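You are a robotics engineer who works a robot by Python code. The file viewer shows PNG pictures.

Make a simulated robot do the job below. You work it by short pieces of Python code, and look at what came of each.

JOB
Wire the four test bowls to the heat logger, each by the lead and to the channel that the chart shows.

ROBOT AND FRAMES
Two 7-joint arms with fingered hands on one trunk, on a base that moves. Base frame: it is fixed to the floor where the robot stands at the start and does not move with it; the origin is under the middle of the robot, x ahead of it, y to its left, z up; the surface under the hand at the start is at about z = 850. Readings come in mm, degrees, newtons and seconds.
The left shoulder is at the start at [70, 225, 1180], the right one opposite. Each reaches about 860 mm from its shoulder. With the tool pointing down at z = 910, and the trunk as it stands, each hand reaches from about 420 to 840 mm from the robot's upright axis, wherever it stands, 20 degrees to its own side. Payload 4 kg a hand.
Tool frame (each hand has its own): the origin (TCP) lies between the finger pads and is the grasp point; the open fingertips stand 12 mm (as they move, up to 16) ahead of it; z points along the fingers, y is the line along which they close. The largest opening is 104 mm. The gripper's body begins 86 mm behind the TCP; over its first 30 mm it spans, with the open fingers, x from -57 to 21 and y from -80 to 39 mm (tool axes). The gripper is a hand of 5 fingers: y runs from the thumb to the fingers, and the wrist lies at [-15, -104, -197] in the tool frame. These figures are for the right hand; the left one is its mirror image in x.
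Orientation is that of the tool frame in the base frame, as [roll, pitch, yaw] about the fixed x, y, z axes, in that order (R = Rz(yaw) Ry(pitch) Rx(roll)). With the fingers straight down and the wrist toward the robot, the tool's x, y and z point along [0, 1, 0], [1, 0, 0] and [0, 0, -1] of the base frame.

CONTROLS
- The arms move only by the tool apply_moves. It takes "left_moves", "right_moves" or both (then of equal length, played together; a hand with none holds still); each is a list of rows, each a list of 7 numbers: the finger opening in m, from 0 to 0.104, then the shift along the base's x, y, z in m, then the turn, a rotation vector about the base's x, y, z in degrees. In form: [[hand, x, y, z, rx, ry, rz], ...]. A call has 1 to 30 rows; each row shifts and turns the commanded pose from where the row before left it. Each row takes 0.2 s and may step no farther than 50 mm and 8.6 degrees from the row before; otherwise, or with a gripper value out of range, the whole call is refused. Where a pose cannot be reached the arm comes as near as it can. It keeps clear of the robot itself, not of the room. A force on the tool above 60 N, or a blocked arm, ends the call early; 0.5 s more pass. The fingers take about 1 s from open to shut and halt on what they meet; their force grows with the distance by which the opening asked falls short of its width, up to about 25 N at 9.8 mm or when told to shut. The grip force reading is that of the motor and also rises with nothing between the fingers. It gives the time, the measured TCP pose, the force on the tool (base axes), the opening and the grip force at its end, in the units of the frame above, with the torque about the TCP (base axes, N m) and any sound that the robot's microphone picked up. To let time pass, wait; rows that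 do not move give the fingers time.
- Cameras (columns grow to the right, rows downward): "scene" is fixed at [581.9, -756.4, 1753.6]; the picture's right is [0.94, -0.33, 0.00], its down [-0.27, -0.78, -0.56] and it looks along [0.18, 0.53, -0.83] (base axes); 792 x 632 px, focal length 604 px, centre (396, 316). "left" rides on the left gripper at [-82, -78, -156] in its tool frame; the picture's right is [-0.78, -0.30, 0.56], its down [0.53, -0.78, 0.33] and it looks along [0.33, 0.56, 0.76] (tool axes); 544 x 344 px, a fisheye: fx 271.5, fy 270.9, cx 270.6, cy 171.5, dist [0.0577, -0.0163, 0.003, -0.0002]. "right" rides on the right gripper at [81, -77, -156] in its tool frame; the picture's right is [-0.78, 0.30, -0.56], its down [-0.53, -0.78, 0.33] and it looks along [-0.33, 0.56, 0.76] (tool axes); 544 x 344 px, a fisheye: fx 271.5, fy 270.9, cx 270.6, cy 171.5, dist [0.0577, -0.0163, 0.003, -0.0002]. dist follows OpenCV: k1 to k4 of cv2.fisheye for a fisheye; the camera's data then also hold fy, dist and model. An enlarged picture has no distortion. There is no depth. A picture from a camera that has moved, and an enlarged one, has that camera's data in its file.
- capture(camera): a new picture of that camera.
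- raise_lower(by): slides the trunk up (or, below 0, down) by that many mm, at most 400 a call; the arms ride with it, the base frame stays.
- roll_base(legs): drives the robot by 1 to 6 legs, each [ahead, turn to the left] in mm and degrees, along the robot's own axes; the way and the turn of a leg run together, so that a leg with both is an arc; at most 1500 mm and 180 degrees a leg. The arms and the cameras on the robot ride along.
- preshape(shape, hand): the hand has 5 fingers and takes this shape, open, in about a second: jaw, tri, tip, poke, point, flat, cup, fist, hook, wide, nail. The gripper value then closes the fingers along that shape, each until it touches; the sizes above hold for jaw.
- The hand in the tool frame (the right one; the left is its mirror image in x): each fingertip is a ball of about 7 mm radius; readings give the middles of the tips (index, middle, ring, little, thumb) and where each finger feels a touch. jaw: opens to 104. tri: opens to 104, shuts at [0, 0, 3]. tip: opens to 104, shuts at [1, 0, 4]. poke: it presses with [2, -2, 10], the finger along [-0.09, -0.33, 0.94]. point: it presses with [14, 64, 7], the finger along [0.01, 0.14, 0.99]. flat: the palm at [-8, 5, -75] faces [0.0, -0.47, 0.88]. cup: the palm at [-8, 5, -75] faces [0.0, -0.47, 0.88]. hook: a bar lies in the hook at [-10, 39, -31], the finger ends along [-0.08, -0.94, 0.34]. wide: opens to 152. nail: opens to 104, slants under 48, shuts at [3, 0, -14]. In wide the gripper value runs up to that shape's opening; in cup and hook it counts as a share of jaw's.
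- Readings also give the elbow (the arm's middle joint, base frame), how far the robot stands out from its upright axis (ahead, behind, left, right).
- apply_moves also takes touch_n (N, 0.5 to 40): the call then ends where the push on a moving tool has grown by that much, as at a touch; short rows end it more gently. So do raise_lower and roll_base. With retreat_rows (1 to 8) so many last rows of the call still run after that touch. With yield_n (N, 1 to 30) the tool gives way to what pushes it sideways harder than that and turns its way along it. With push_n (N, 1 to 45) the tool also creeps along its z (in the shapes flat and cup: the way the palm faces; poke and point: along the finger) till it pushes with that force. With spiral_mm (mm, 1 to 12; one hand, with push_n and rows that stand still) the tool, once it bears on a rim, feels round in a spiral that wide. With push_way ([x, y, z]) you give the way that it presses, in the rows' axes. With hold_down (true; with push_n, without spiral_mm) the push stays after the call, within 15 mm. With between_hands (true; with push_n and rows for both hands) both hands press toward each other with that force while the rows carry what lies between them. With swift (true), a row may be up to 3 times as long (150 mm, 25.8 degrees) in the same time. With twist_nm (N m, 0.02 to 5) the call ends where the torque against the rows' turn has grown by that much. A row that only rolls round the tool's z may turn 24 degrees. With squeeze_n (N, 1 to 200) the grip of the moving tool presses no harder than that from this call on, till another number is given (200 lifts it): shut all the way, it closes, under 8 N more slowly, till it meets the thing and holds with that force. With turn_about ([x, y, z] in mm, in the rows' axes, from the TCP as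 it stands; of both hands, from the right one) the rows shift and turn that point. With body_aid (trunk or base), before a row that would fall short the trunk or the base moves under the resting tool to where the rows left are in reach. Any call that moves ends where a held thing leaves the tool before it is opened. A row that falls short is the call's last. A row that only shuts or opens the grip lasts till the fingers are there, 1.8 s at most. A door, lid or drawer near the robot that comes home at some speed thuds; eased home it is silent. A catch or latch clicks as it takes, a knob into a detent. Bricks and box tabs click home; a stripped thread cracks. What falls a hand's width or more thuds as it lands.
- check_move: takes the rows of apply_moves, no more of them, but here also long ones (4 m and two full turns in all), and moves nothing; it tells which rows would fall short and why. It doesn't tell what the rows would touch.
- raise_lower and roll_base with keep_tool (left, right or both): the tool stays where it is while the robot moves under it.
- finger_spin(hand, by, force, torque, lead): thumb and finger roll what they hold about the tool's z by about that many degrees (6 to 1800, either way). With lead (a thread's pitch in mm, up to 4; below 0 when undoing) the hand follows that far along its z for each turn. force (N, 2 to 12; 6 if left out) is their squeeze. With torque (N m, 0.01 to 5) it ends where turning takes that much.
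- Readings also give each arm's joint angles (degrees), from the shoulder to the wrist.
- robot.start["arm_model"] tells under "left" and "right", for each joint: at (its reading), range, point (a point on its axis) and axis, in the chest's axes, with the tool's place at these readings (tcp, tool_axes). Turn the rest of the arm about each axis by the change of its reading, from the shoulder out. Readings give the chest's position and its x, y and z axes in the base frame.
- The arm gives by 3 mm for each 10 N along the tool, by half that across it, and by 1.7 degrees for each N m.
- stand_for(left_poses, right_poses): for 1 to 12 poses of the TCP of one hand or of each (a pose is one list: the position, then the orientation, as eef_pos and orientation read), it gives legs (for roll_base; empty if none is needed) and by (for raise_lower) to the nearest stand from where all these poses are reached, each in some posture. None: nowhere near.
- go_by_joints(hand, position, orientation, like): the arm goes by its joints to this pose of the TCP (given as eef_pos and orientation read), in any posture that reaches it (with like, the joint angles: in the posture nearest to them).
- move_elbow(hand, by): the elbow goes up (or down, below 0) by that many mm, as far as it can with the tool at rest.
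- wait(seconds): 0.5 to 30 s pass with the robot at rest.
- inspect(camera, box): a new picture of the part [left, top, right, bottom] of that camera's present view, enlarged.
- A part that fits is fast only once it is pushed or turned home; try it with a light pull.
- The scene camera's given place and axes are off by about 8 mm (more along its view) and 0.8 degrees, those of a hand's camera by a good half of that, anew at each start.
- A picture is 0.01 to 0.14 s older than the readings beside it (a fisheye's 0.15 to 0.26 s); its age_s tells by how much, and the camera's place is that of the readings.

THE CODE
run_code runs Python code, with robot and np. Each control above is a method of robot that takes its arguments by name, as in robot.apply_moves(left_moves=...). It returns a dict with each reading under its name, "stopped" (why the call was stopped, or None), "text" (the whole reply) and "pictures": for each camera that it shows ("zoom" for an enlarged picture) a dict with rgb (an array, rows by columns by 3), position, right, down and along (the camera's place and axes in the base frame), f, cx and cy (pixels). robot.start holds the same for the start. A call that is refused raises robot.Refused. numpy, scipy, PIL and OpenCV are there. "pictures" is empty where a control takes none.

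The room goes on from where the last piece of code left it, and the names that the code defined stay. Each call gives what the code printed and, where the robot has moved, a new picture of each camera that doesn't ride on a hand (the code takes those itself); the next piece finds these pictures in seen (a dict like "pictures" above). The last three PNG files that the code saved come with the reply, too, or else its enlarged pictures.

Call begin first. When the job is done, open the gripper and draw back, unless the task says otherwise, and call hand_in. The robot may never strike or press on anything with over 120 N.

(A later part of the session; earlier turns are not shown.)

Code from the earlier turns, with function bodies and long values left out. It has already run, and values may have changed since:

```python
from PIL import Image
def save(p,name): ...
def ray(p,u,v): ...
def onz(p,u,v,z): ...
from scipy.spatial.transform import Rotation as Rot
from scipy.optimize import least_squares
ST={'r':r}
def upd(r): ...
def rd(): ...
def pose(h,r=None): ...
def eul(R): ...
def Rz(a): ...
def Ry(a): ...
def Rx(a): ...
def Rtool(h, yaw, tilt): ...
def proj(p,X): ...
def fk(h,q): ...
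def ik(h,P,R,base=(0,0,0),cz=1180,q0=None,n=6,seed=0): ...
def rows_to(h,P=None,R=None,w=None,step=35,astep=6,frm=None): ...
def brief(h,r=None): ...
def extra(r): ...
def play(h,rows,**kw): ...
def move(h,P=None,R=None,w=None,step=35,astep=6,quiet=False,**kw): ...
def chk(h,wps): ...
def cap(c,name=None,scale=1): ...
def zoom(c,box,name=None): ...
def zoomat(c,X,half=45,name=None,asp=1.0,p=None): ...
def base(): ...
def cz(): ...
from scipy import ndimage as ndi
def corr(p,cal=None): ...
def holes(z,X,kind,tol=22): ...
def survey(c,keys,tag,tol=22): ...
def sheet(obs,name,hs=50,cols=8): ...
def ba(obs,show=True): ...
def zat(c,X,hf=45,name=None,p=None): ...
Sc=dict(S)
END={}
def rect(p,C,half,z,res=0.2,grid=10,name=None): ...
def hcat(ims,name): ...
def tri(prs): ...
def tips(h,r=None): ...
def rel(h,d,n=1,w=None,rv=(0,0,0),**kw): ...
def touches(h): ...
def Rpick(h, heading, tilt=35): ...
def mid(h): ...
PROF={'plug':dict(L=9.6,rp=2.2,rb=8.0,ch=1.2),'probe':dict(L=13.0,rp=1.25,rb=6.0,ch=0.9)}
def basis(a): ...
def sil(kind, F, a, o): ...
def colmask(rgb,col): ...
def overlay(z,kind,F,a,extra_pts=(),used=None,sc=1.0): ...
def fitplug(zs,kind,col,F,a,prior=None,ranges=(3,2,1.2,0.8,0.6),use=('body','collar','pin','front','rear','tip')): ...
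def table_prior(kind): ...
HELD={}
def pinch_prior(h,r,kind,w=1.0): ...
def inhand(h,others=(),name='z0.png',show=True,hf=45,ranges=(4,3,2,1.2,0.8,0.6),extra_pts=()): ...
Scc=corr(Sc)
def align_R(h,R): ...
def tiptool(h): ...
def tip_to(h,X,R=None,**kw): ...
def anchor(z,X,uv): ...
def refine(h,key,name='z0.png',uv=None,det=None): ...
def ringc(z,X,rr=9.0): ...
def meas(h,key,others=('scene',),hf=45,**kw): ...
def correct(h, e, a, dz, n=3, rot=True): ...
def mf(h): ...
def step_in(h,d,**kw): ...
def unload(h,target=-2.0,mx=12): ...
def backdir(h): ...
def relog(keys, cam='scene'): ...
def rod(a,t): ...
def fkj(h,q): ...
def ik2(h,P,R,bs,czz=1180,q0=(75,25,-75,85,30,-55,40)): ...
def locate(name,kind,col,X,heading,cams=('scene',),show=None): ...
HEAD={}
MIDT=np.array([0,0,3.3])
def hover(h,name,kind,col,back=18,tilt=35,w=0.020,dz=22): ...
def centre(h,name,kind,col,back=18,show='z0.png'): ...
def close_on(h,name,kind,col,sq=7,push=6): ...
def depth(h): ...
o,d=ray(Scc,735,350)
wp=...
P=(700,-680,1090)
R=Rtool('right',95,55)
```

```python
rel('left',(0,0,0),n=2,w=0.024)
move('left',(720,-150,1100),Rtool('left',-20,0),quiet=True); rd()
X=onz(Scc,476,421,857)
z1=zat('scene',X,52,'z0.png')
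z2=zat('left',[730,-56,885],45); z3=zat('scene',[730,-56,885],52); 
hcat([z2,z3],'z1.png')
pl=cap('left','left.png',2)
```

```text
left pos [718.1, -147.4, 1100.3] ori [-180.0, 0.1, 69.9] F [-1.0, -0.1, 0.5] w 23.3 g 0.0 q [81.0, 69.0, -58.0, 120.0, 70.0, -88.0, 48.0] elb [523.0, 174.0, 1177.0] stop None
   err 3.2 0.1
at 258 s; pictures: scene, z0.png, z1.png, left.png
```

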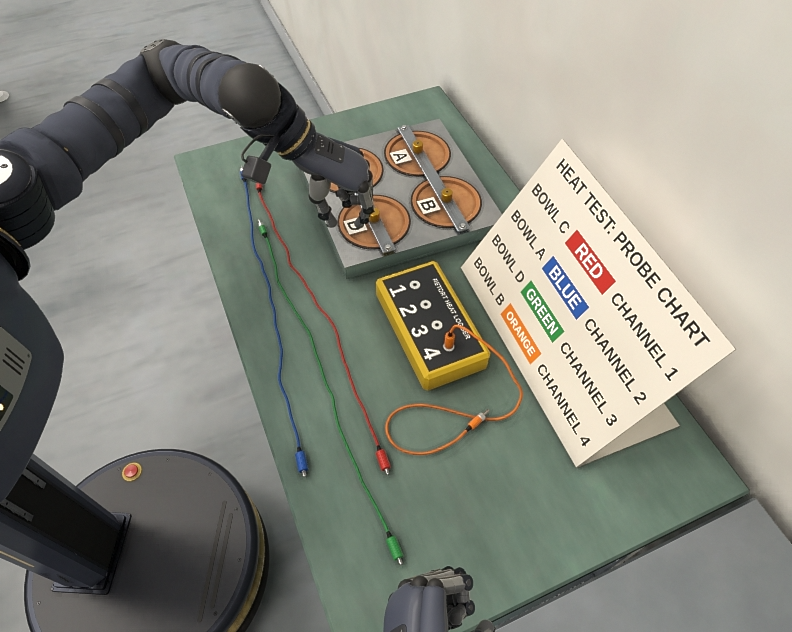

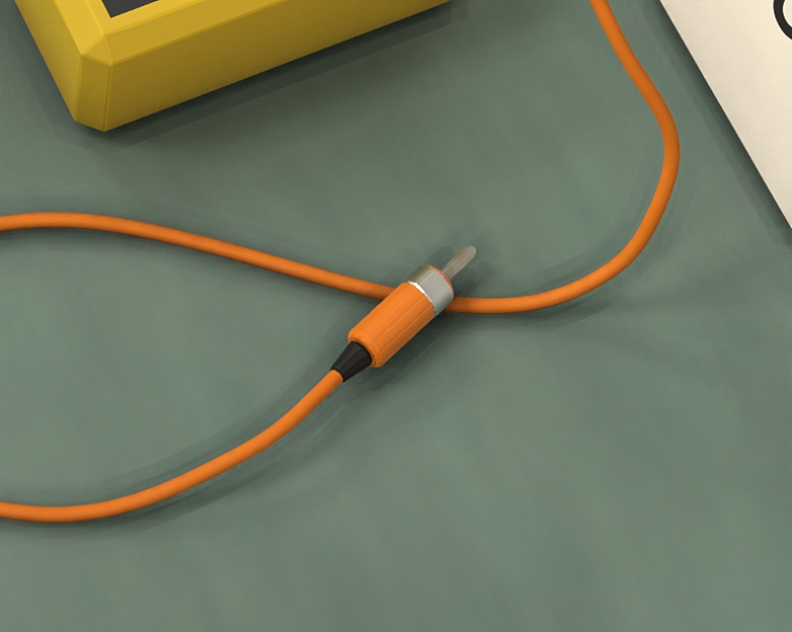

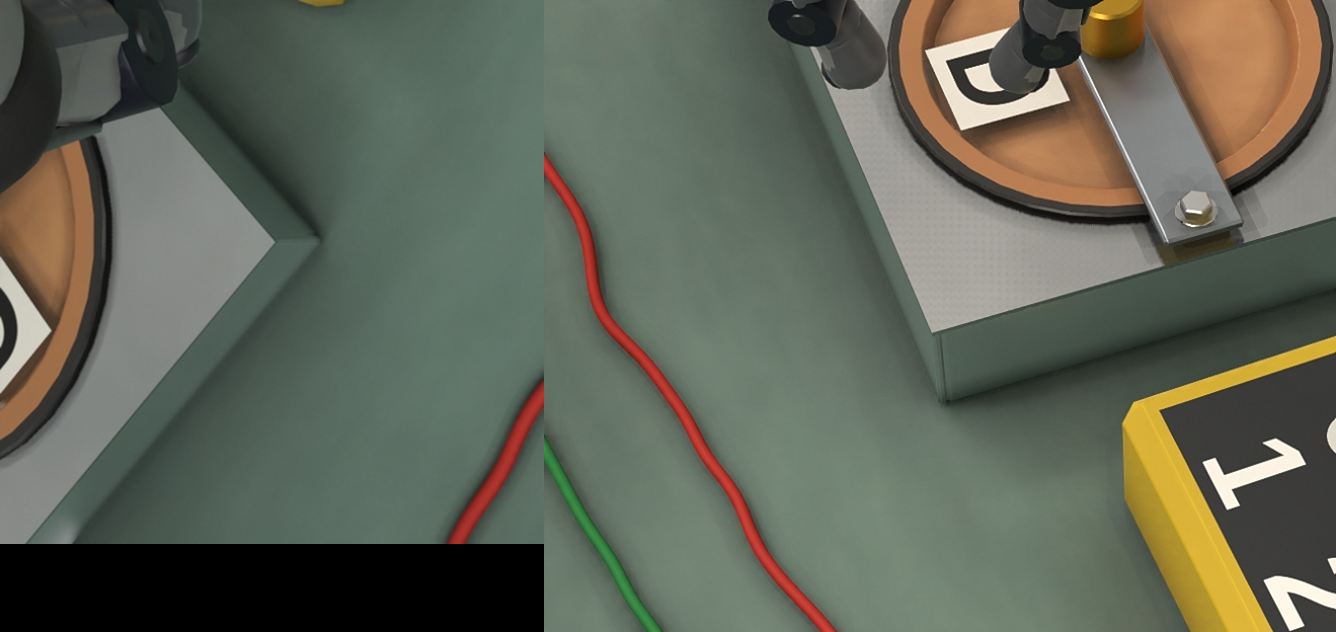

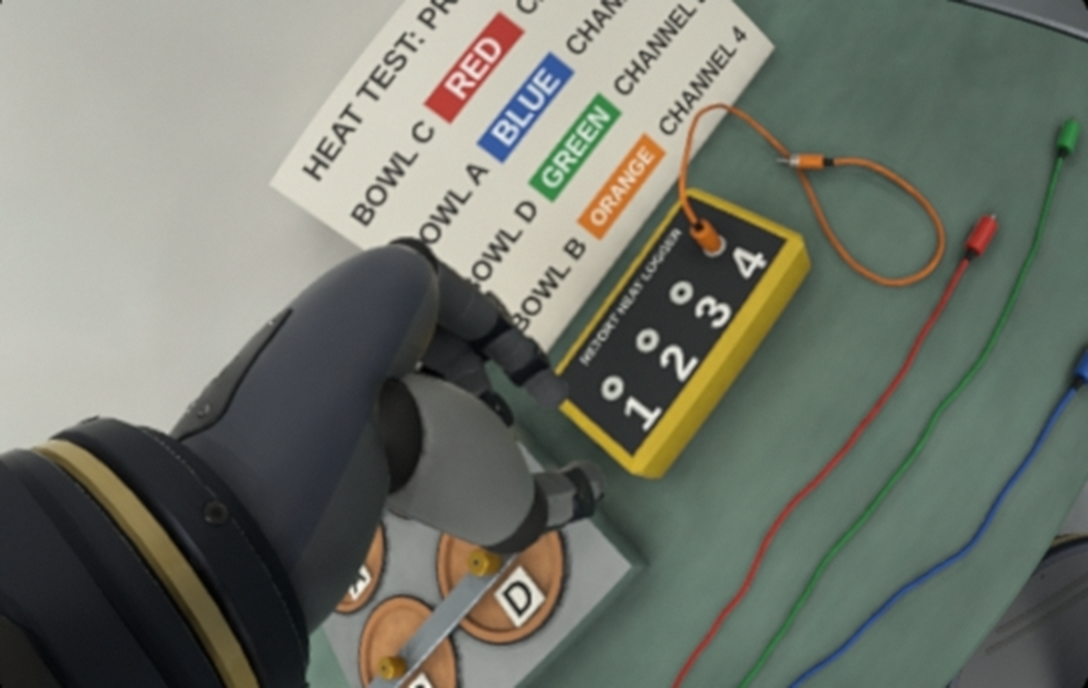

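```python
K1,e=tri([(z2,275,241),(z3,389,332)]); print('top corner',K1,e)
print('bottom',tri([(z2,320,240),(z3,401,402)]))
z4=zoom('scene',[270,110,374,214],'z1.png')
zs=[z1,zat('left',X,45)]
a0=np.array([np.cos(.45),np.sin(.45),0.12]); F,a,used=fitplug(zs,'probe','o',X+15*a0+[0,0,1],a0,ranges=(5,3,2,1.2,.8,.6)); print(F,a,np.degrees(np.arctan2(a[1],a[0])))
hcat([overlay(zs[0],'probe',F,a,(),used[0]).crop((246,166,546,466)),overlay(zs[1],'probe',F,a,(),used[1])],'z0.png')
G=F-19*a; hd=np.degrees(np.arctan2(a[1],a[0]))
for q0 in [(75,25,-75,85,30,-55,140),(75,25,-75,85,-150,55,-40),(60,10,-60,60,-60,-60,170),(60,10,-60,60,120,60,-10)]:
    print('L',[np.round(x) for x in ik2('left',G,Rpick('left',hd),base(),q0=q0)[:2]],'R',[np.round(x) for x in ik2('right',G,Rpick('right',hd),base(),q0=q0)[:2]])
print('Rrev',[np.round(x) for x in ik2('right',G,Rtool('right',hd+90,0),base(),q0=(80,30,-80,70,100,-70,-60))[:2]])
```

```text
top corner [726.38 -61.99 886.  ] [0.38, 0.38]
bottom (array([728.07, -60.45, 848.94]), [0.61, 0.61])
[ 860.69 -400.8   857.98] [ 0.91  0.42 -0.03] 24.75880100857775
L [np.int64(-1), array([  74.,  -23.,  -64.,    2.,   14., -103.,  170.])] R [np.float64(15.0), array([ 67.,  -8., -82.,  50.,  18., -66., 126.])]
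L [np.int64(-1), array([  76.,  -23.,  -96.,    2., -132.,  103.,   -8.])] R [np.float64(14.0), array([  80.,   -9., -111.,   50., -139.,   59.,  -39.])]
L [np.int64(-1), array([  63.,  -21.,  -14.,   22.,  -37., -112.,  166.])] R [np.float64(15.0), array([ 63.,  -8., -75.,  50.,  11., -67., 122.])]
L [np.int64(-1), array([ 63., -23.,  -5.,  22., 134., 112., -14.])] R [np.float64(1.0), array([ 46., -22., -29.,  50., 152.,  63., -83.])]
Rrev [np.int64(-1), array([  80.,  -19.,  -78.,    2.,  109.,  -94., -116.])]
at 258 s; pictures: z1.png, z0.png
```

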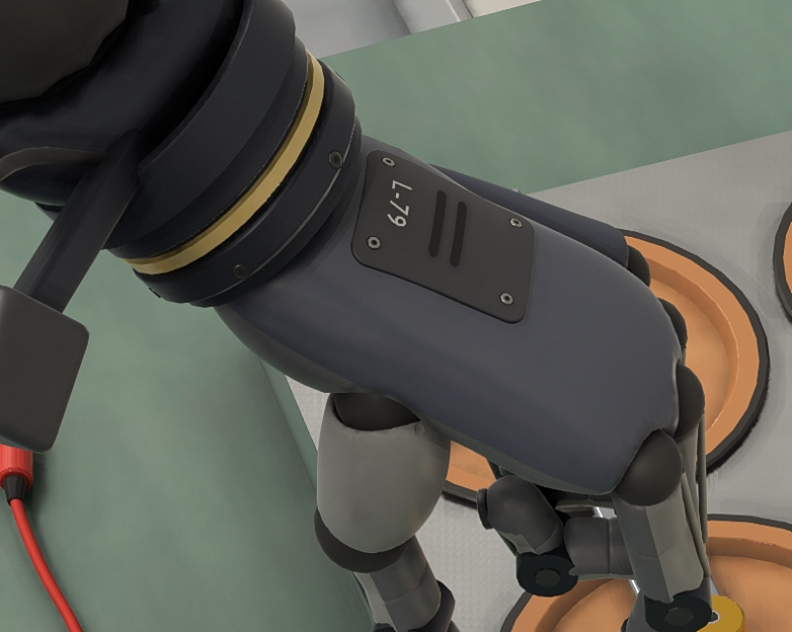

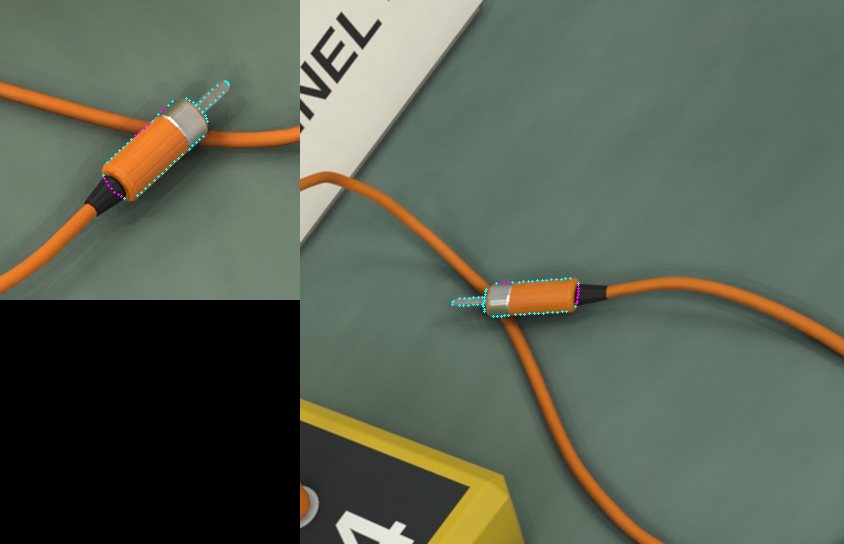

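```python
Fo,ao=F.copy(),a.copy()
EH=92.5; EU=np.array([np.cos(np.radians(EH)),np.sin(np.radians(EH)),0]); EN=np.array([EU[1],-EU[0],0])  # along edge, into the block
def Redge(h,tilt=37,roll=35):
    R=Rpick(h,EH if h=='right' else EH-180,tilt); return Rot.from_rotvec(-EU*roll,degrees=True).as_matrix()@R
print(Redge('right').T)
poses=[('pick',G+[0,0,4],Rpick('right',hd),(67,-8,-82,50,18,-66,126)),('edge',(722,-30,892),Redge('right'),(50,10,-75,85,0,-30,100)),('edge2',(716,110,892),Redge('right'),(50,10,-75,85,0,-30,100)),
 ('B60',(960,38,931),Rtool('right',60,53),(75,25,-75,85,30,-55,0)),('B90',(960,38,931),Rtool('right',90,53),(75,25,-75,85,30,-55,-40)),('A75',(955,190,931),Rtool('right',75,53),(75,25,-75,85,30,-55,-40))]
for bs in [(141,-243,0),(141,-243,20),(160,-150,0),(160,-150,15),(170,-80,0),(170,-80,15),(170,0,0),(170,0,15)]:
    print(bs,{n:round(ik2('right',P,R,bs,q0=q)[0]) for n,P,R,q in poses},ik2('right',*poses[1][1:3],bs,q0=poses[1][3])[1].round(0))
```

```text
[[-0.38  0.78  0.49]
 [ 0.82  0.04  0.57]
 [ 0.43  0.62 -0.65]]
(141, -243, 0) {'pick': 34, 'edge': 25, 'edge2': -1, 'B60': -1, 'B90': -1, 'A75': -1} [ 46.   2. -76.  82. -27. -43. 105.]
(141, -243, 20) {'pick': 29, 'edge': 44, 'edge2': 25, 'B60': -1, 'B90': -1, 'A75': -1} [ 36.  23. -63. 100. -30. -53. 104.]
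(160, -150, 0) {'pick': 39, 'edge': 40, 'edge2': 18, 'B60': -1, 'B90': -1, 'A75': -1} [ 40.  17. -71.  98. -25. -42.  99.]
(160, -150, 15) {'pick': 35, 'edge': 33, 'edge2': 34, 'B60': 16, 'B90': 30, 'A75': -1} [ 31.  33. -62. 111. -29. -48. 103.]
(170, -80, 0) {'pick': 46, 'edge': 37, 'edge2': 30, 'B60': -1, 'B90': 14, 'A75': -1} [ 36.  29. -67. 107. -23. -38.  99.]
(170, -80, 15) {'pick': 33, 'edge': 26, 'edge2': 40, 'B60': 34, 'B90': 44, 'A75': -1} [ 24.  45. -57. 118. -30. -44. 107.]
(170, 0, 0) {'pick': 50, 'edge': 33, 'edge2': 42, 'B60': 21, 'B90': 29, 'A75': -1} [ 32.  41. -62. 111. -21. -30. 101.]
(170, 0, 15) {'pick': 35, 'edge': 22, 'edge2': 30, 'B60': 47, 'B90': 56, 'A75': 27} [ 15.  58. -48. 122. -34. -35. 116.]
at 258 s; pictures: none, as the robot has not moved
```

```python
def goj(h,P,R,q0):
    m,q,pts=ik2(h,P,R,base(),cz(),q0=q0); print('plan',round(m),q.round(0),pts[3].round(0))
    r=upd(robot.go_by_joints(hand=h,position=[float(x) for x in P],orientation=eul(R),like=q.tolist())); extra(r); brief(h)
def drive_to(x,y,hd):
    bx,by,bh=base(); d=np.hypot(x-bx,y-by); th=np.degrees(np.arctan2(y-by,x-bx)); wrap=lambda a:(a+180)%360-180
    r=upd(robot.roll_base(legs=[[0,float(wrap(th-bh))],[float(d),0],[0,float(wrap(hd-th))]])); extra(r); print(base(),r['stopped'])
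goj('right',(600,-650,1130),Rtool('right',-20,10),(75,40,-70,100,40,-70,40))
drive_to(170,-10,13); brief('left'); brief('right')
```

```text
plan 30 [111.  46. -93. 104.  72. -85.  54.] [ 255. -769. 1277.]
right pos [598.8, -650.7, 1129.5] ori [-179.8, 10.0, 70.1] F [-0.3, -0.3, -0.2] w 27.8 g 0.1 q [109.0, 46.0, -90.0, 104.0, 70.0, -87.0, 53.0] elb [258.0, -770.0, 1267.0] stop None
(169.3, -16.7, 13.2) None
left pos [588.2, 391.2, 1100.3] ori [179.9, 0.3, 104.4] F [-0.6, -0.3, 0.7] w 23.3 g 0.0 q [80.0, 69.0, -57.0, 120.0, 70.0, -88.0, 48.0] elb [248.0, 544.0, 1178.0] stop None
right pos [775.5, -88.8, 1129.9] ori [-179.8, 10.1, 104.5] F [-1.1, -0.2, 0.0] w 27.8 g 0.1 q [109.0, 46.0, -90.0, 104.0, 70.0, -87.0, 53.0] elb [564.0, -383.0, 1268.0] stop None
at 271 s; pictures: scene
```

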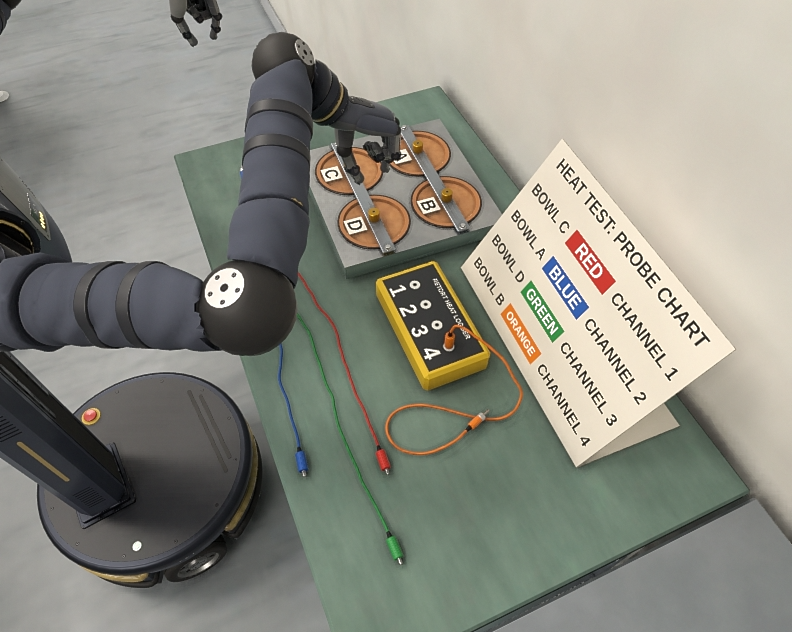

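```python
R=Rpick('right',hd); G=Fo-22*ao
chk('right',[((790,-350,1080),Rtool('right',-30,-20)),(G+[0,0,80],R),(G+[0,0,4],R)])
move('right',(790,-350,1080),Rtool('right',-30,-20),w=0.021,quiet=True)
move('right',G+[0,0,90]-R@MIDT,R,quiet=True)
move('right',G+[0,0,28]-R@MIDT,R,step=15); rd()
zs=[zat('right',Fo-10*ao,45),z1]
F,a,used=fitplug(zs,'probe','o',Fo,ao); print(F,a)
hcat([overlay(zs[0],'probe',F,a,(),used[0]),rect(z1,G,40,852,0.15)],'z0.png')
```

```text
CHECK every row is in reach
right fingertips at the last pose, as now bent (base frame): [[852.0, -431.0, 859.0], [809.0, -422.0, 896.0], [791.0, -427.0, 893.0], [779.0, -432.0, 893.0], [833.0, -391.0, 860.0]]
right pos [836.3, -412.9, 950.8] ori [179.7, -35.1, 25.0] F [-0.1, -0.4, -0.4] w 21.3 g 0.1 q [82.0, 83.0, -96.0, 104.0, 36.0, -61.0, 130.0] elb [417.0, -522.0, 1172.0] stop None
   err 3.4 0.3
right pos [839.9, -409.4, 889.7] ori [-179.4, -34.8, 24.5] F [0.8, 0.5, -0.7] w 21.3 g 0.1 q [77.0, 80.0, -100.0, 99.0, 30.0, -55.0, 139.0] elb [435.0, -513.0, 1162.0] stop None
   err 1.7 0.5
[ 862.97 -399.98  858.79] [ 0.91  0.42 -0.02]
at 278 s; pictures: scene, z0.png
```

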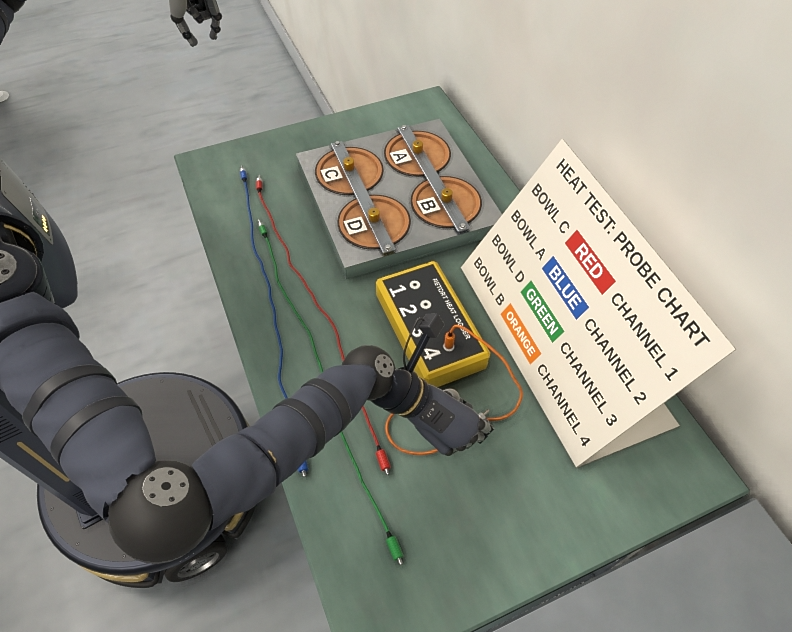

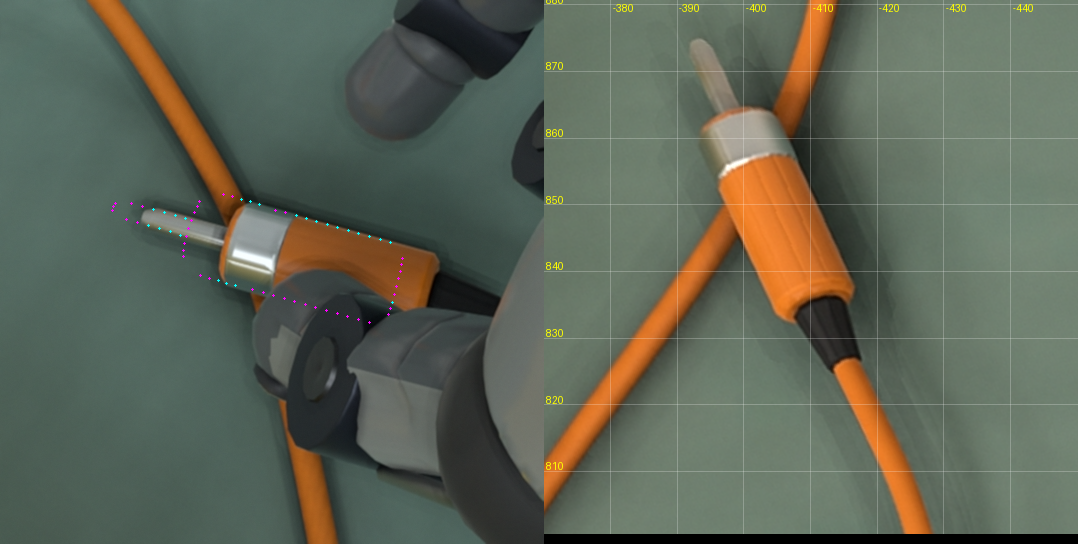

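```python
_sil0=sil
def sil(kind,F,a,o):
    P,N,Lb=_sil0(kind,F,a,o)
    if kind=='probe':
        v=o-F; vp=v-a*np.dot(v,a); e1=vp/np.linalg.norm(vp); e2=np.cross(a,e1); t=np.radians(np.linspace(-55,55,9))[:,None]
        P=np.r_[P,F-a*COL+5.9*(np.cos(t)*e1+np.sin(t)*e2)]; N=np.r_[N,np.tile(a,(9,1))]; Lb=np.r_[Lb,['rear']*9]
    return P,N,Lb
COL=8.3
def fitms(zs,kind,col,F,a,prior=None,ds=(0,-3,3),das=(),ranges=(3,2,1.2,.8,.6),**kw):
    best=None; a=np.array(a,float); starts=[(np.array(F)+d*a,a) for d in ds]
    for ax,ang in das:
        a2=Rot.from_rotvec(np.array(ax)*ang,degrees=True).apply(a); starts.append((F-17*a+17*a2,a2))
    for F0,a0 in starts:
        F1,a1,used=fitplug(zs,kind,col,F0,a0,prior,ranges=ranges,**kw); n=0
        for z,u in zip(zs,used):
            Lb=sil(kind,F1,a1,corr(z)['position'])[2]; n+=(u*np.where(np.isin(Lb,['body','rear']),1,.4)).sum()
        if best is None or n>best[0]: best=(n,F1,a1,used)
    return best[1:]
for zz in ([zs[0]],[z1]):
    F,a,used=fitms(zz,'probe','o',Fo,ao,lambda F,a:np.repeat([(F[2]-859)/.3,a[2]/.02],4)); print(F,a,used[0].sum())
    if zz[0]['cam']=='right': I=overlay(zs[0],'probe',F,a,(),used[0]); Fh,ah=F,a
z2=zat('scene',Fo-10*ao,52)
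hcat([I,overlay(z2,'probe',F,a,tips('right')[[0,4]]).crop((216,136,576,496)).resize((544,544))],'z0.png')
```

```text
[ 858.3  -402.07  859.  ] [0.9  0.44 0.04] 59
[ 860.18 -401.38  859.01] [0.91 0.41 0.01] 62
at 278 s; pictures: z0.png
```

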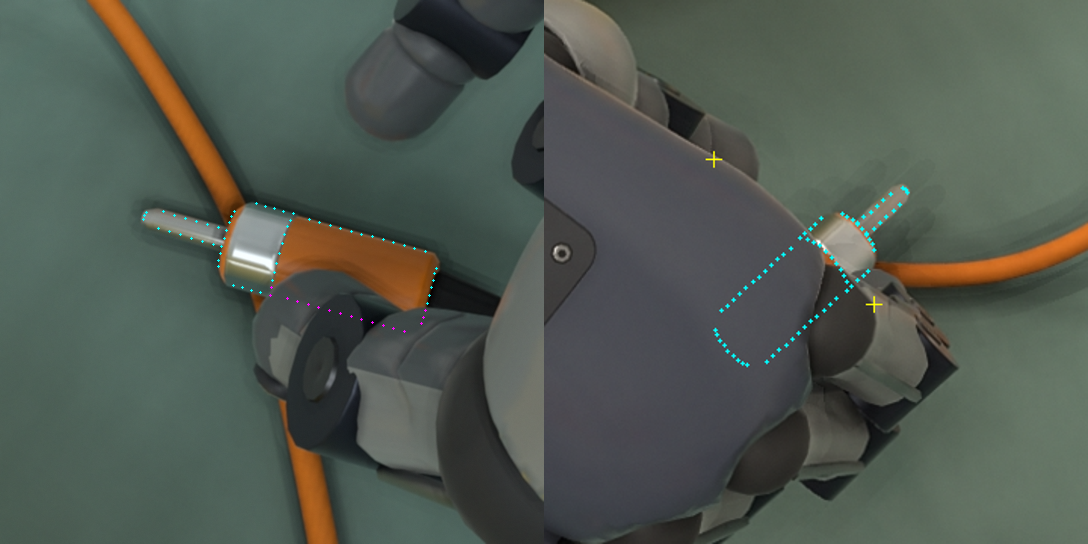

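```python
p,R=pose('right'); G=Fh-22.5*ah; d=G-(p+R@MIDT); d[2]=-14; print(d)
ytool=R[:,1]; rv=np.cross(ytool,[0,0,-1.])*4
rel('right',d,n=3,rv=rv)
rel('right',(0,0,-18),n=9,touch_n=2); brief('right'); print(touches('right'))
rel('right',(0,0,0),n=6,push_n=4,push_way=[0,0,-1]); brief('right'); print(touches('right'))
z=zat('right',Fh-12*ah,45)
F,a,used=fitms([z],'probe','o',Fh,ah,lambda F,a:np.repeat([(F[2]-859)/1.0,a[2]/.1],2)); print(F,a)
overlay(z,'probe',F,a,(),used[0]).save('z0.png')
```

```text
[ -3.4   -3.45 -14.  ]
  >> stopped in row 8 (right hand): the force on the tool changed by as much as was asked; the commanded pose now lies on the row's line, as far along as the tool got
STOPPED stopped in row 8 (right hand): the force on the tool changed by as much as was asked; the commanded pose now lies on the row's line, as far along as the tool got
right pos [835.3, -412.3, 863.6] ori [-175.1, -34.7, 22.0] F [0.1, 0.7, 0.2] w 21.2 g 0.0 q [75.0, 79.0, -102.0, 96.0, 31.0, -50.0, 141.0] elb [437.0, -510.0, 1162.0] stop stopped in row 8 (right hand): the force on the tool changed by as much as was asked; the commanded pose now lies on the row's line, as far along as the tool got
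{'right_touch': [[-5.3, 17.9, 9.9], None, None, None, None]}
right pos [835.1, -412.8, 863.7] ori [-175.2, -35.0, 22.2] F [0.51, -0.09, 3.3] w 20.3 g 0.1 q [75.0, 79.0, -102.0, 96.0, 30.0, -50.0, 142.0] elb [438.0, -514.0, 1160.0] stop None
{'right_touch': [[-4.5, 17.9, 10.9], None, None, None, None]}
[ 858.16 -401.63  859.01] [0.88 0.46 0.09]
at 282 s; pictures: scene, z0.png
```

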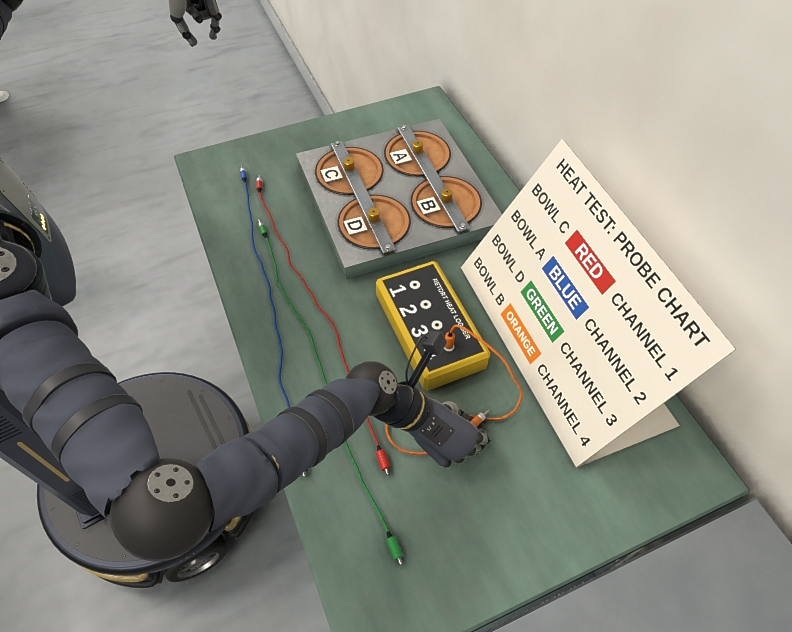

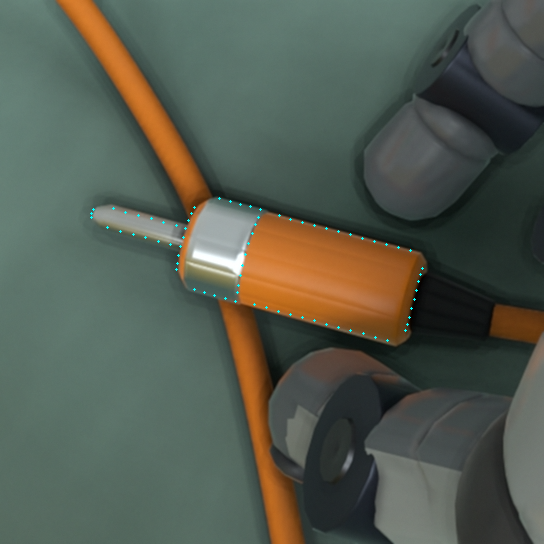

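```python
rel('right',2.0*ah+[0,0,1.0],n=2,rv=-rv)
rel('right',(0,0,0),n=6,push_n=6,push_way=[0,0,-1]); brief('right'); print(touches('right'))
za_=zat('right',Fh-12*ah,45)
rel('right',(0,0,0),n=5,w=0.0,push_n=6,push_way=[0,0,-1],squeeze_n=12); brief('right'); print(touches('right'))
zb_=zat('right',Fh-12*ah,45)
p,R=pose('right'); F,a,used=fitms([zb_],'probe','o',F,a,pinch_prior('right',ST['r'],'probe')); print(F,a)
HELD['right']=dict(kind='probe',col='o',F=R.T@(F-p),a=R.T@a); depth('right')
hcat([za_,overlay(zb_,'probe',F,a,(),used[0])],'z0.png')
```

```text
right pos [837.5, -411.8, 861.1] ori [-179.7, -35.2, 24.6] F [-0.31, 0.11, 4.73] w 20.7 g 0.1 q [74.0, 78.0, -102.0, 97.0, 25.0, -52.0, 145.0] elb [441.0, -513.0, 1156.0] stop None
{'right_touch': [[-5.0, 18.0, 11.3], None, None, None, [-4.6, -21.1, 11.2]]}
right pos [837.5, -409.9, 861.4] ori [-179.4, -35.1, 24.5] F [-0.84, 0.03, 6.31] w 6.0 g 12.2 q [74.0, 78.0, -102.0, 97.0, 25.0, -52.0, 144.0] elb [440.0, -510.0, 1158.0] stop None
{'right_touch': [[2.0, 5.6, 3.6], None, None, None, [0.6, -7.5, 5.7]]}
[ 859.11 -400.78  859.13] [0.87 0.48 0.1 ]
depth of axis beyond TCP 4.64 grip from front 21.4
at 287 s; pictures: scene, z0.png
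```

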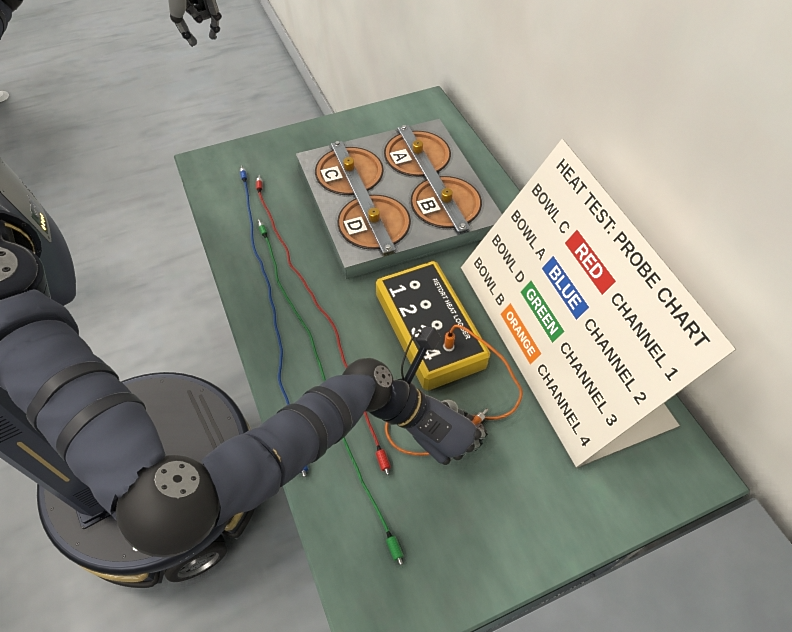

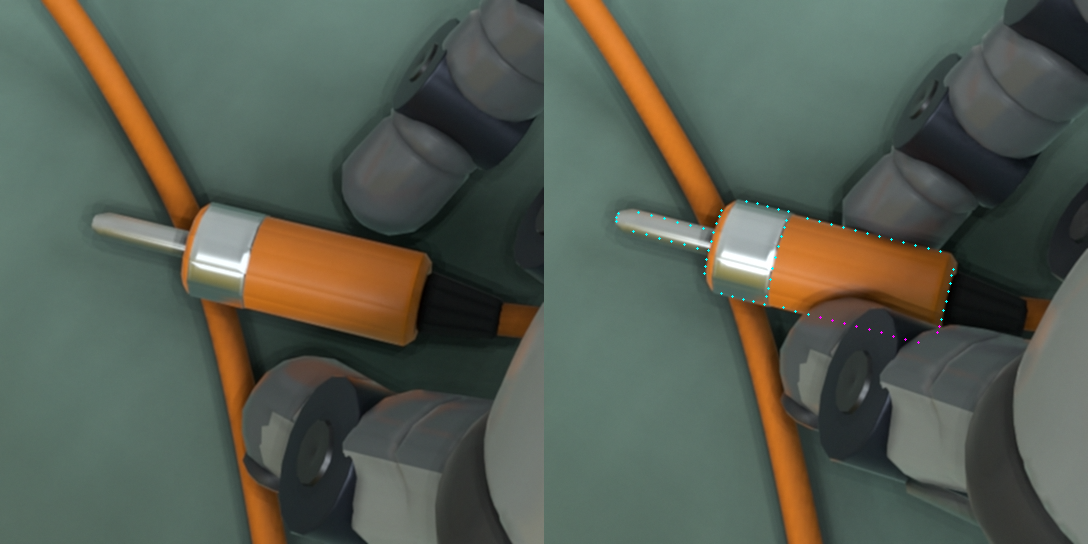

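```python
def inhand(h,others=(),name='z0.png',show=True,hf=45,ranges=(3,2,1.2,0.8,0.6),extra_pts=(),wide=True):
    H=HELD[h]; p,R=pose(h); F=p+R@H['F']; a=R@H['a']
    zs=[zat(c,F-5*a,52 if c=='scene' else hf) for c in (h,*others)]
    F,a,used=fitms(zs,H['kind'],H['col'],F,a,pinch_prior(h,ST['r'],H['kind']),ds=(0,-2.5,2.5) if wide else (0,),das=[(R[:,1],8),(R[:,1],-8)] if wide else (),ranges=ranges)
    H['F']=R.T@(F-p); H['a']=R.T@a; H['zs']=zs
    if show:
        print('in hand F',H['F'],'a',H['a'].round(3),'tilt',round(np.degrees(np.arctan2(H['a'][2],abs(H['a'][0]))),1),'| world tip',F+a*PROF[H['kind']]['L'],'a',a.round(3),[int(u.sum()) for u in used]); depth(h)
        ims=[overlay(z,H['kind'],F,a,extra_pts,u) for z,u in zip(zs,used)]
        ims=[i if z['cam']!='scene' else i.crop((216,136,576,496)).resize((544,544),Image.BICUBIC) for i,z in zip(ims,zs)]
        hcat(ims,name)
    return F,a
def cdepth(h):
    t=ST['r'].get(h+'_touch'); a=HELD[h]['a']; n=np.cross(a,[0,1,0]); n*=np.sign(n[2])/np.linalg.norm(n)
    print('contacts',t,[round(float(np.dot(c,n)),1) for c in (t or []) if c is not None],'g',ST['r'][h+'_grasp_force'],'w',ST['r'][h+'_gripper_width'])
rel('right',(0,0,24),n=4); rd(); cdepth('right')
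inhand('right',['scene'])
```

```text
contacts [[0.7, 6.8, 3.6], None, None, None, [0.6, -5.4, 3.9]] [2.8, 3.1] g 5.8 w 6.9
in hand F [16.77 -0.15 13.44] a [ 0.86 -0.1   0.5 ] tilt 30.0 | world tip [ 867.65 -395.97  882.12] a [0.86 0.51 0.09] [61, 33]
depth of axis beyond TCP 3.27 grip from front 19.5
at 288 s; pictures: scene, z0.png
```

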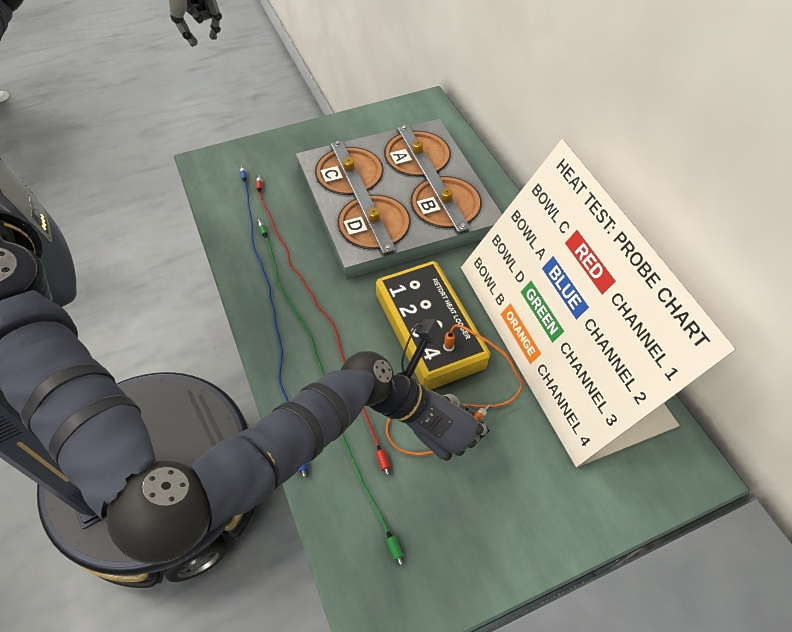

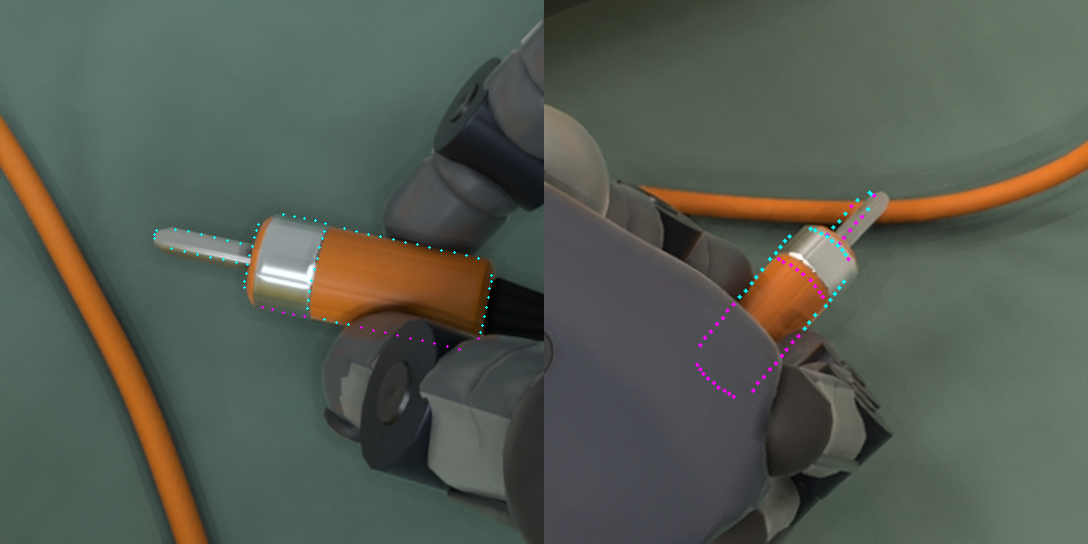

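```python
rel('right',(0,0,0),n=2,squeeze_n=18); cdepth('right')
rel('right',(0,0,0),n=2,squeeze_n=200); cdepth('right')
rel('right',(0,0,0),n=8); cdepth('right')
inhand('right')
```

```text
contacts [[1.5, 6.2, 3.2], None, None, None, [1.7, -5.4, 3.4]] [2.0, 2.1] g 8.0 w 7.0
contacts [[1.5, 6.1, 3.3], None, None, None, [2.1, -5.4, 4.3]] [2.1, 2.7] g 11.6 w 5.3
contacts [[2.2, 5.2, 4.6], None, None, None, [2.6, -5.0, 4.1]] [2.9, 2.3] g 11.5 w 5.4
in hand F [17.57  0.18 13.74] a [ 0.87 -0.13  0.47] tilt 28.4 | world tip [ 868.32 -395.74  882.48] a [0.84 0.53 0.12] [60]
depth of axis beyond TCP 3.73 grip from front 20.2
at 291 s; pictures: scene, z0.png
```

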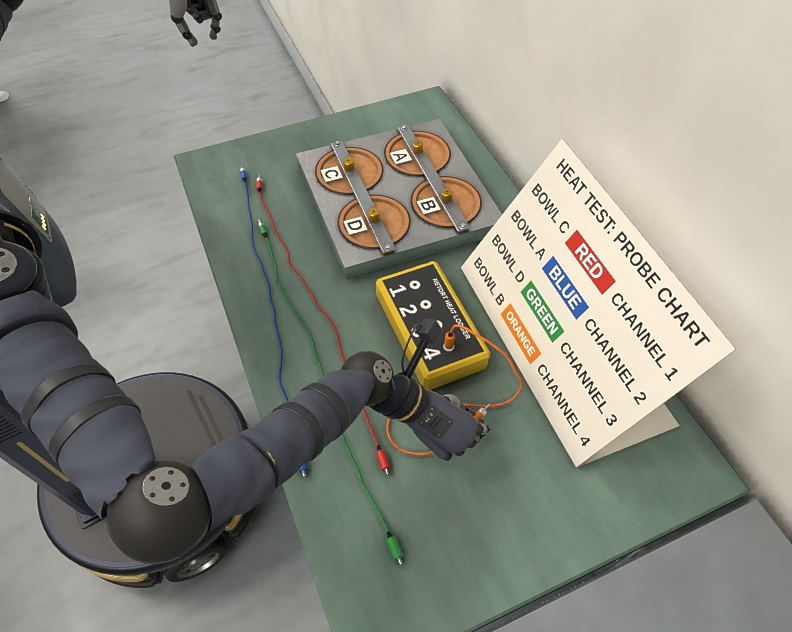

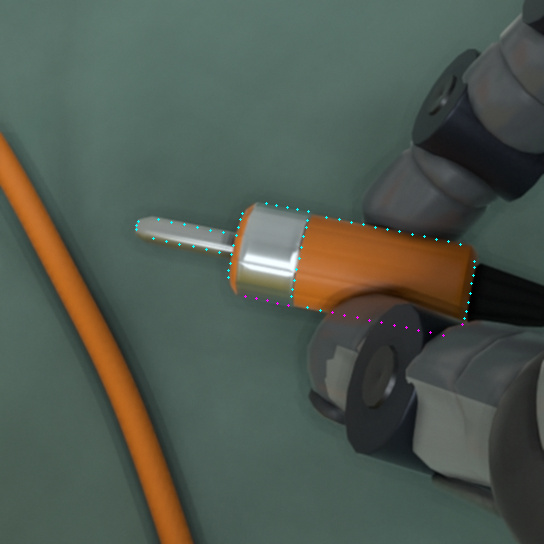

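```python
wp=[((860,-400,1010),Rpick('right',35)),((900,-300,1040),Rpick('right',60)),((890,-150,1030),Rpick('right',85)),((800,-40,990),Rpick('right',92))]
chk('right',wp+[((716,-30,915),Redge('right'))])
for P,R in wp[:3]:
    move('right',P,R,step=25,astep=5,quiet=True); cdepth('right')
rd(); inhand('right')
```

```text
CHECK every row is in reach
right fingertips at the last pose, as now bent (base frame): [[726.0, -26.0, 920.0], [692.0, -73.0, 949.0], [694.0, -90.0, 944.0], [695.0, -103.0, 940.0], [708.0, -27.0, 908.0]]
contacts [[1.6, 5.6, 3.7], None, None, None, [2.9, -5.1, 3.8]] [2.5, 2.0] g 11.0 w 5.7
right pos [902.1, -297.7, 1040.2] ori [179.8, -35.2, 59.9] F [1.1, -0.4, -0.2] w 5.7 g 11.3 q [86.0, 73.0, -85.0, 90.0, 65.0, -47.0, 82.0] elb [471.0, -494.0, 1188.0] stop None
   err 3.1 0.3
contacts [[2.2, 6.2, 3.1], None, None, None, [3.7, -4.6, 4.9]] [1.7, 2.5] g 11.3 w 5.7
right pos [889.2, -153.0, 1029.9] ori [-179.7, -34.9, 85.0] F [0.3, -0.1, -0.9] w 5.7 g 11.6 q [84.0, 61.0, -83.0, 88.0, 80.0, -44.0, 59.0] elb [524.0, -451.0, 1170.0] stop None
   err 3.1 0.3
contacts [[2.4, 6.3, 4.1], None, None, None, [3.1, -5.2, 4.1]] [2.5, 2.1] g 11.6 w 5.7
in hand F [-20.04  34.71  81.9 ] a [0.71 0.04 0.7 ] tilt 44.9 | world tip [ 928.06 -112.3   948.63] a [ 0.12  0.98 -0.17] [52]
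depth of axis beyond TCP 72.19 grip from front 42.7
at 298 s; pictures: scene, z0.png
```

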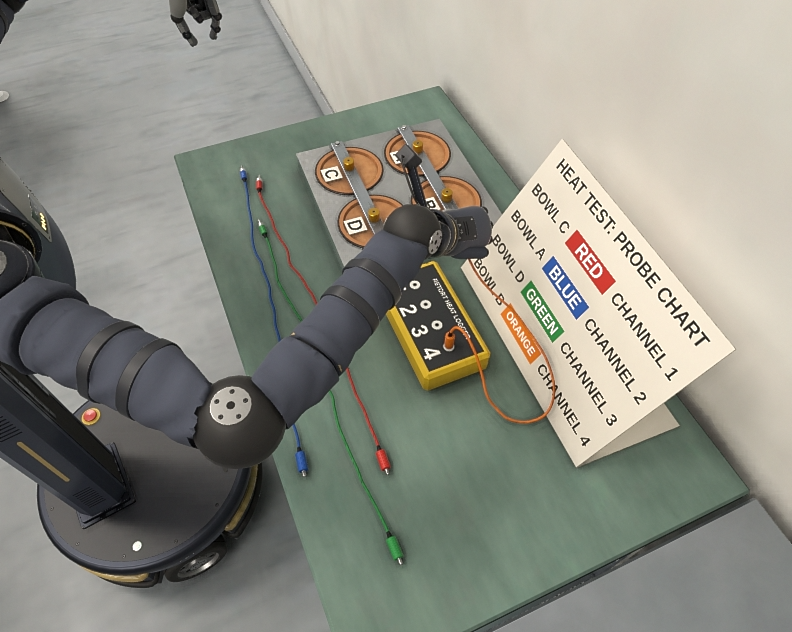

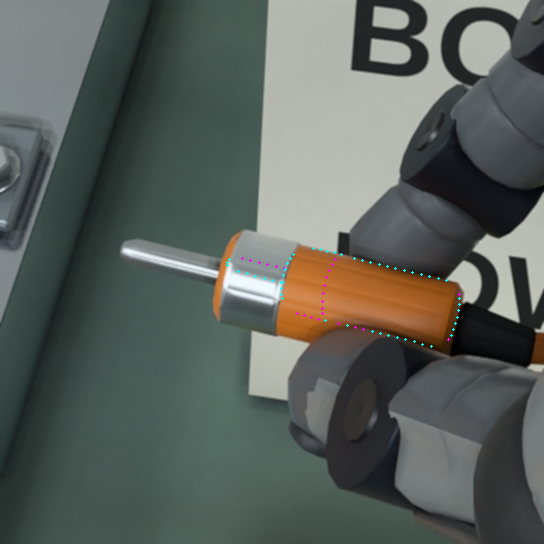

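```python
import inspect as _i
print('chart top left',tri([(pl,136,92),(Sc,562,140)]))
def fitplug(zs,kind,col,F,a,prior=None,ranges=(3,2,1.2,0.8,0.6),use=('body','collar','pin','front','rear','tip'),hard=None):
    F=np.array(F,float); a=np.array(a,float); a/=np.linalg.norm(a)
    for z in zs:
        if '_im' not in z: z['_im']=ndi.gaussian_filter(np.asarray(z['rgb']).astype(float),(1,1,0))
        if '_cm'+col not in z: z['_cm'+col]=colmask(z['rgb'],col).astype(float)
    zcs=[corr(z) for z in zs]
    for rg in ranges:
        data=[]
        for z,zc in zip(zs,zcs):
            im=z['_im']; cm=z['_cm'+col]
            P,N,Lb=sil(kind,F,a,zc['position']); uv=proj(zc,P); n=proj(zc,P+0.1*N)-uv; n/=np.linalg.norm(n,axis=1)[:,None]
            sc=zc['f']/np.dot(F-zc['position'],zc['along']); k=max(3,int(rg*sc)); ts=np.arange(-k-2,k+2.1,0.5)
            tg=np.zeros_like(uv); ok=np.zeros(len(uv),bool)
            for i in range(len(uv)):
                if Lb[i] not in use: continue
                if 'zmin' in z and P[i][2]<z['zmin']: continue
                q=uv[i]+ts[:,None]*n[i]-0.5
                if q.min()<1 or q[:,0].max()>im.shape[1]-2 or q[:,1].max()>im.shape[0]-2: continue
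                pr=np.stack([ndi.map_coordinates(im[...,c],[q[:,1],q[:,0]],order=1) for c in range(3)],1)
                colored=Lb[i] in('body','rear') or (Lb[i]=='front' and kind=='plug')
                if colored:
                    mk=ndi.map_coordinates(cm,[q[:,1],q[:,0]],order=1)
                    ch=pr-pr.mean(1,keepdims=True); g=np.linalg.norm(ch[4:]-ch[:-4],axis=1)
                    tr=np.nonzero((mk[:-1]>=.5)&(mk[1:]<.5))[0]
                    if len(tr)==0: continue
                    j=tr[np.argmin(np.abs(ts[tr]))]; lo=max(0,j-2-5);hi=min(len(g),j-2+6)
                    if hi-lo<3: continue
                    gg=g[lo:hi]**3; t=(gg*ts[2:-2][lo:hi]).sum()/max(gg.sum(),1e-9)
                else:
                    if rg>1.3: continue
                    g=np.linalg.norm(pr[4:]-pr[:-4],axis=1); gw=np.minimum(g,30)*np.exp(-0.5*(ts[2:-2]/(0.6*k))**2); j=np.argmax(gw)
                    if g[j]<12: continue
                    while j+1<len(g) and g[j+1]>g[j]: j+=1
                    while j>0 and g[j-1]>g[j]: j-=1
                    t=ts[2:-2][j]
                tg[i]=uv[i]+t*n[i]; ok[i]=True
            wt=np.where(np.isin(Lb,['pin','collar']),0.35,np.where(Lb=='body',1.0,0.5))
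            data.append((zc,tg,n,ok,sc,wt))
        e1,e2=basis(a); cs=max(1.0,rg*1.5)
        def un(x):
            aa=a+x[3]*e1/20+x[4]*e2/20; return F+x[:3],aa/np.linalg.norm(aa)
        def f(x,det=False):
            F2,a2=un(x); res=[];dets=[]
            for zc,tg,n,ok,sc,wt in data:
                e=((proj(zc,sil(kind,F2,a2,zc['position'])[0])-tg)*n).sum(1)/sc; r_=(e*wt)[ok]/0.15
                res+=list(np.sign(r_)*cs*np.sqrt(np.log1p((r_/cs)**2))); dets.append(ok&(np.abs(e)<0.45))
            if det: return dets
            res+=list(x*0.15)
            if prior: res+=list(prior(F2,a2))
            return np.array(res)
        s=least_squares(f,np.zeros(5),diff_step=None,max_nfev=25); used=f(s.x,True); F,a=un(s.x)
    return F,a,used
def pinch_prior(h,r,kind,w=1.0):
    p,R=pose(h,r); ft=np.array(r[h+'_fingertips']); ym=(ft[0][1]+ft[4][1])/4
    def pr(F,a):
        Ft=R.T@(F-p); at=R.T@a; c=Ft-at*np.dot(Ft-MIDT,at)
        return [w*(c[1]-ym)/0.5,w*at[1]/0.05]
    return pr
HELD['right'].update(F=np.array([17.57,0.18,13.74]),a=np.array([0.87,-0.13,0.47])/np.linalg.norm([0.87,-0.13,0.47]))
inhand('right',name='z1.png')
wp=[((900,-90,1030),Rtool('right',40,10)),((925,-20,1020),Rtool('right',80,58))]
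chk('right',wp)
for P,R in wp:
    move('right',P,R,step=25,astep=6,quiet=True); cdepth('right')
rd(); inhand('right',['scene'])
```

```text
chart top left (array([1090.91,  -97.98, 1111.99]), [0.45, 0.45])
in hand F [19.54 -0.38 11.81] a [ 0.85 -0.06  0.52] tilt 31.6 | world tip [ 891.44 -117.   1031.87] a [0.02 1.   0.06] [27]
depth of axis beyond TCP -0.19 grip from front 21.1
CHECK every row is in reach
right fingertips at the last pose, as now bent (base frame): [[929.0, -9.0, 1016.0], [879.0, -12.0, 1058.0], [882.0, -15.0, 1076.0], [884.0, -17.0, 1088.0], [924.0, -29.0, 1016.0]]
contacts [[2.4, 5.4, 4.3], None, None, None, [2.9, -5.5, 4.1]] [2.4, 2.0] g 11.2 w 5.0
contacts [[1.8, 5.6, 4.3], None, None, None, [2.0, -6.7, 3.9]] [2.7, 2.3] g 11.3 w 6.0
in hand F [16.45 -1.23 16.45] a [ 0.79 -0.02  0.61] tilt 37.7 | world tip [930.33 -22.08 984.15] a [ 0.09 -0.03 -1.  ] [42, 25]
depth of axis beyond TCP 2.96 grip from front 21.1
at 305 s; pictures: scene, z1.png, z0.png
```

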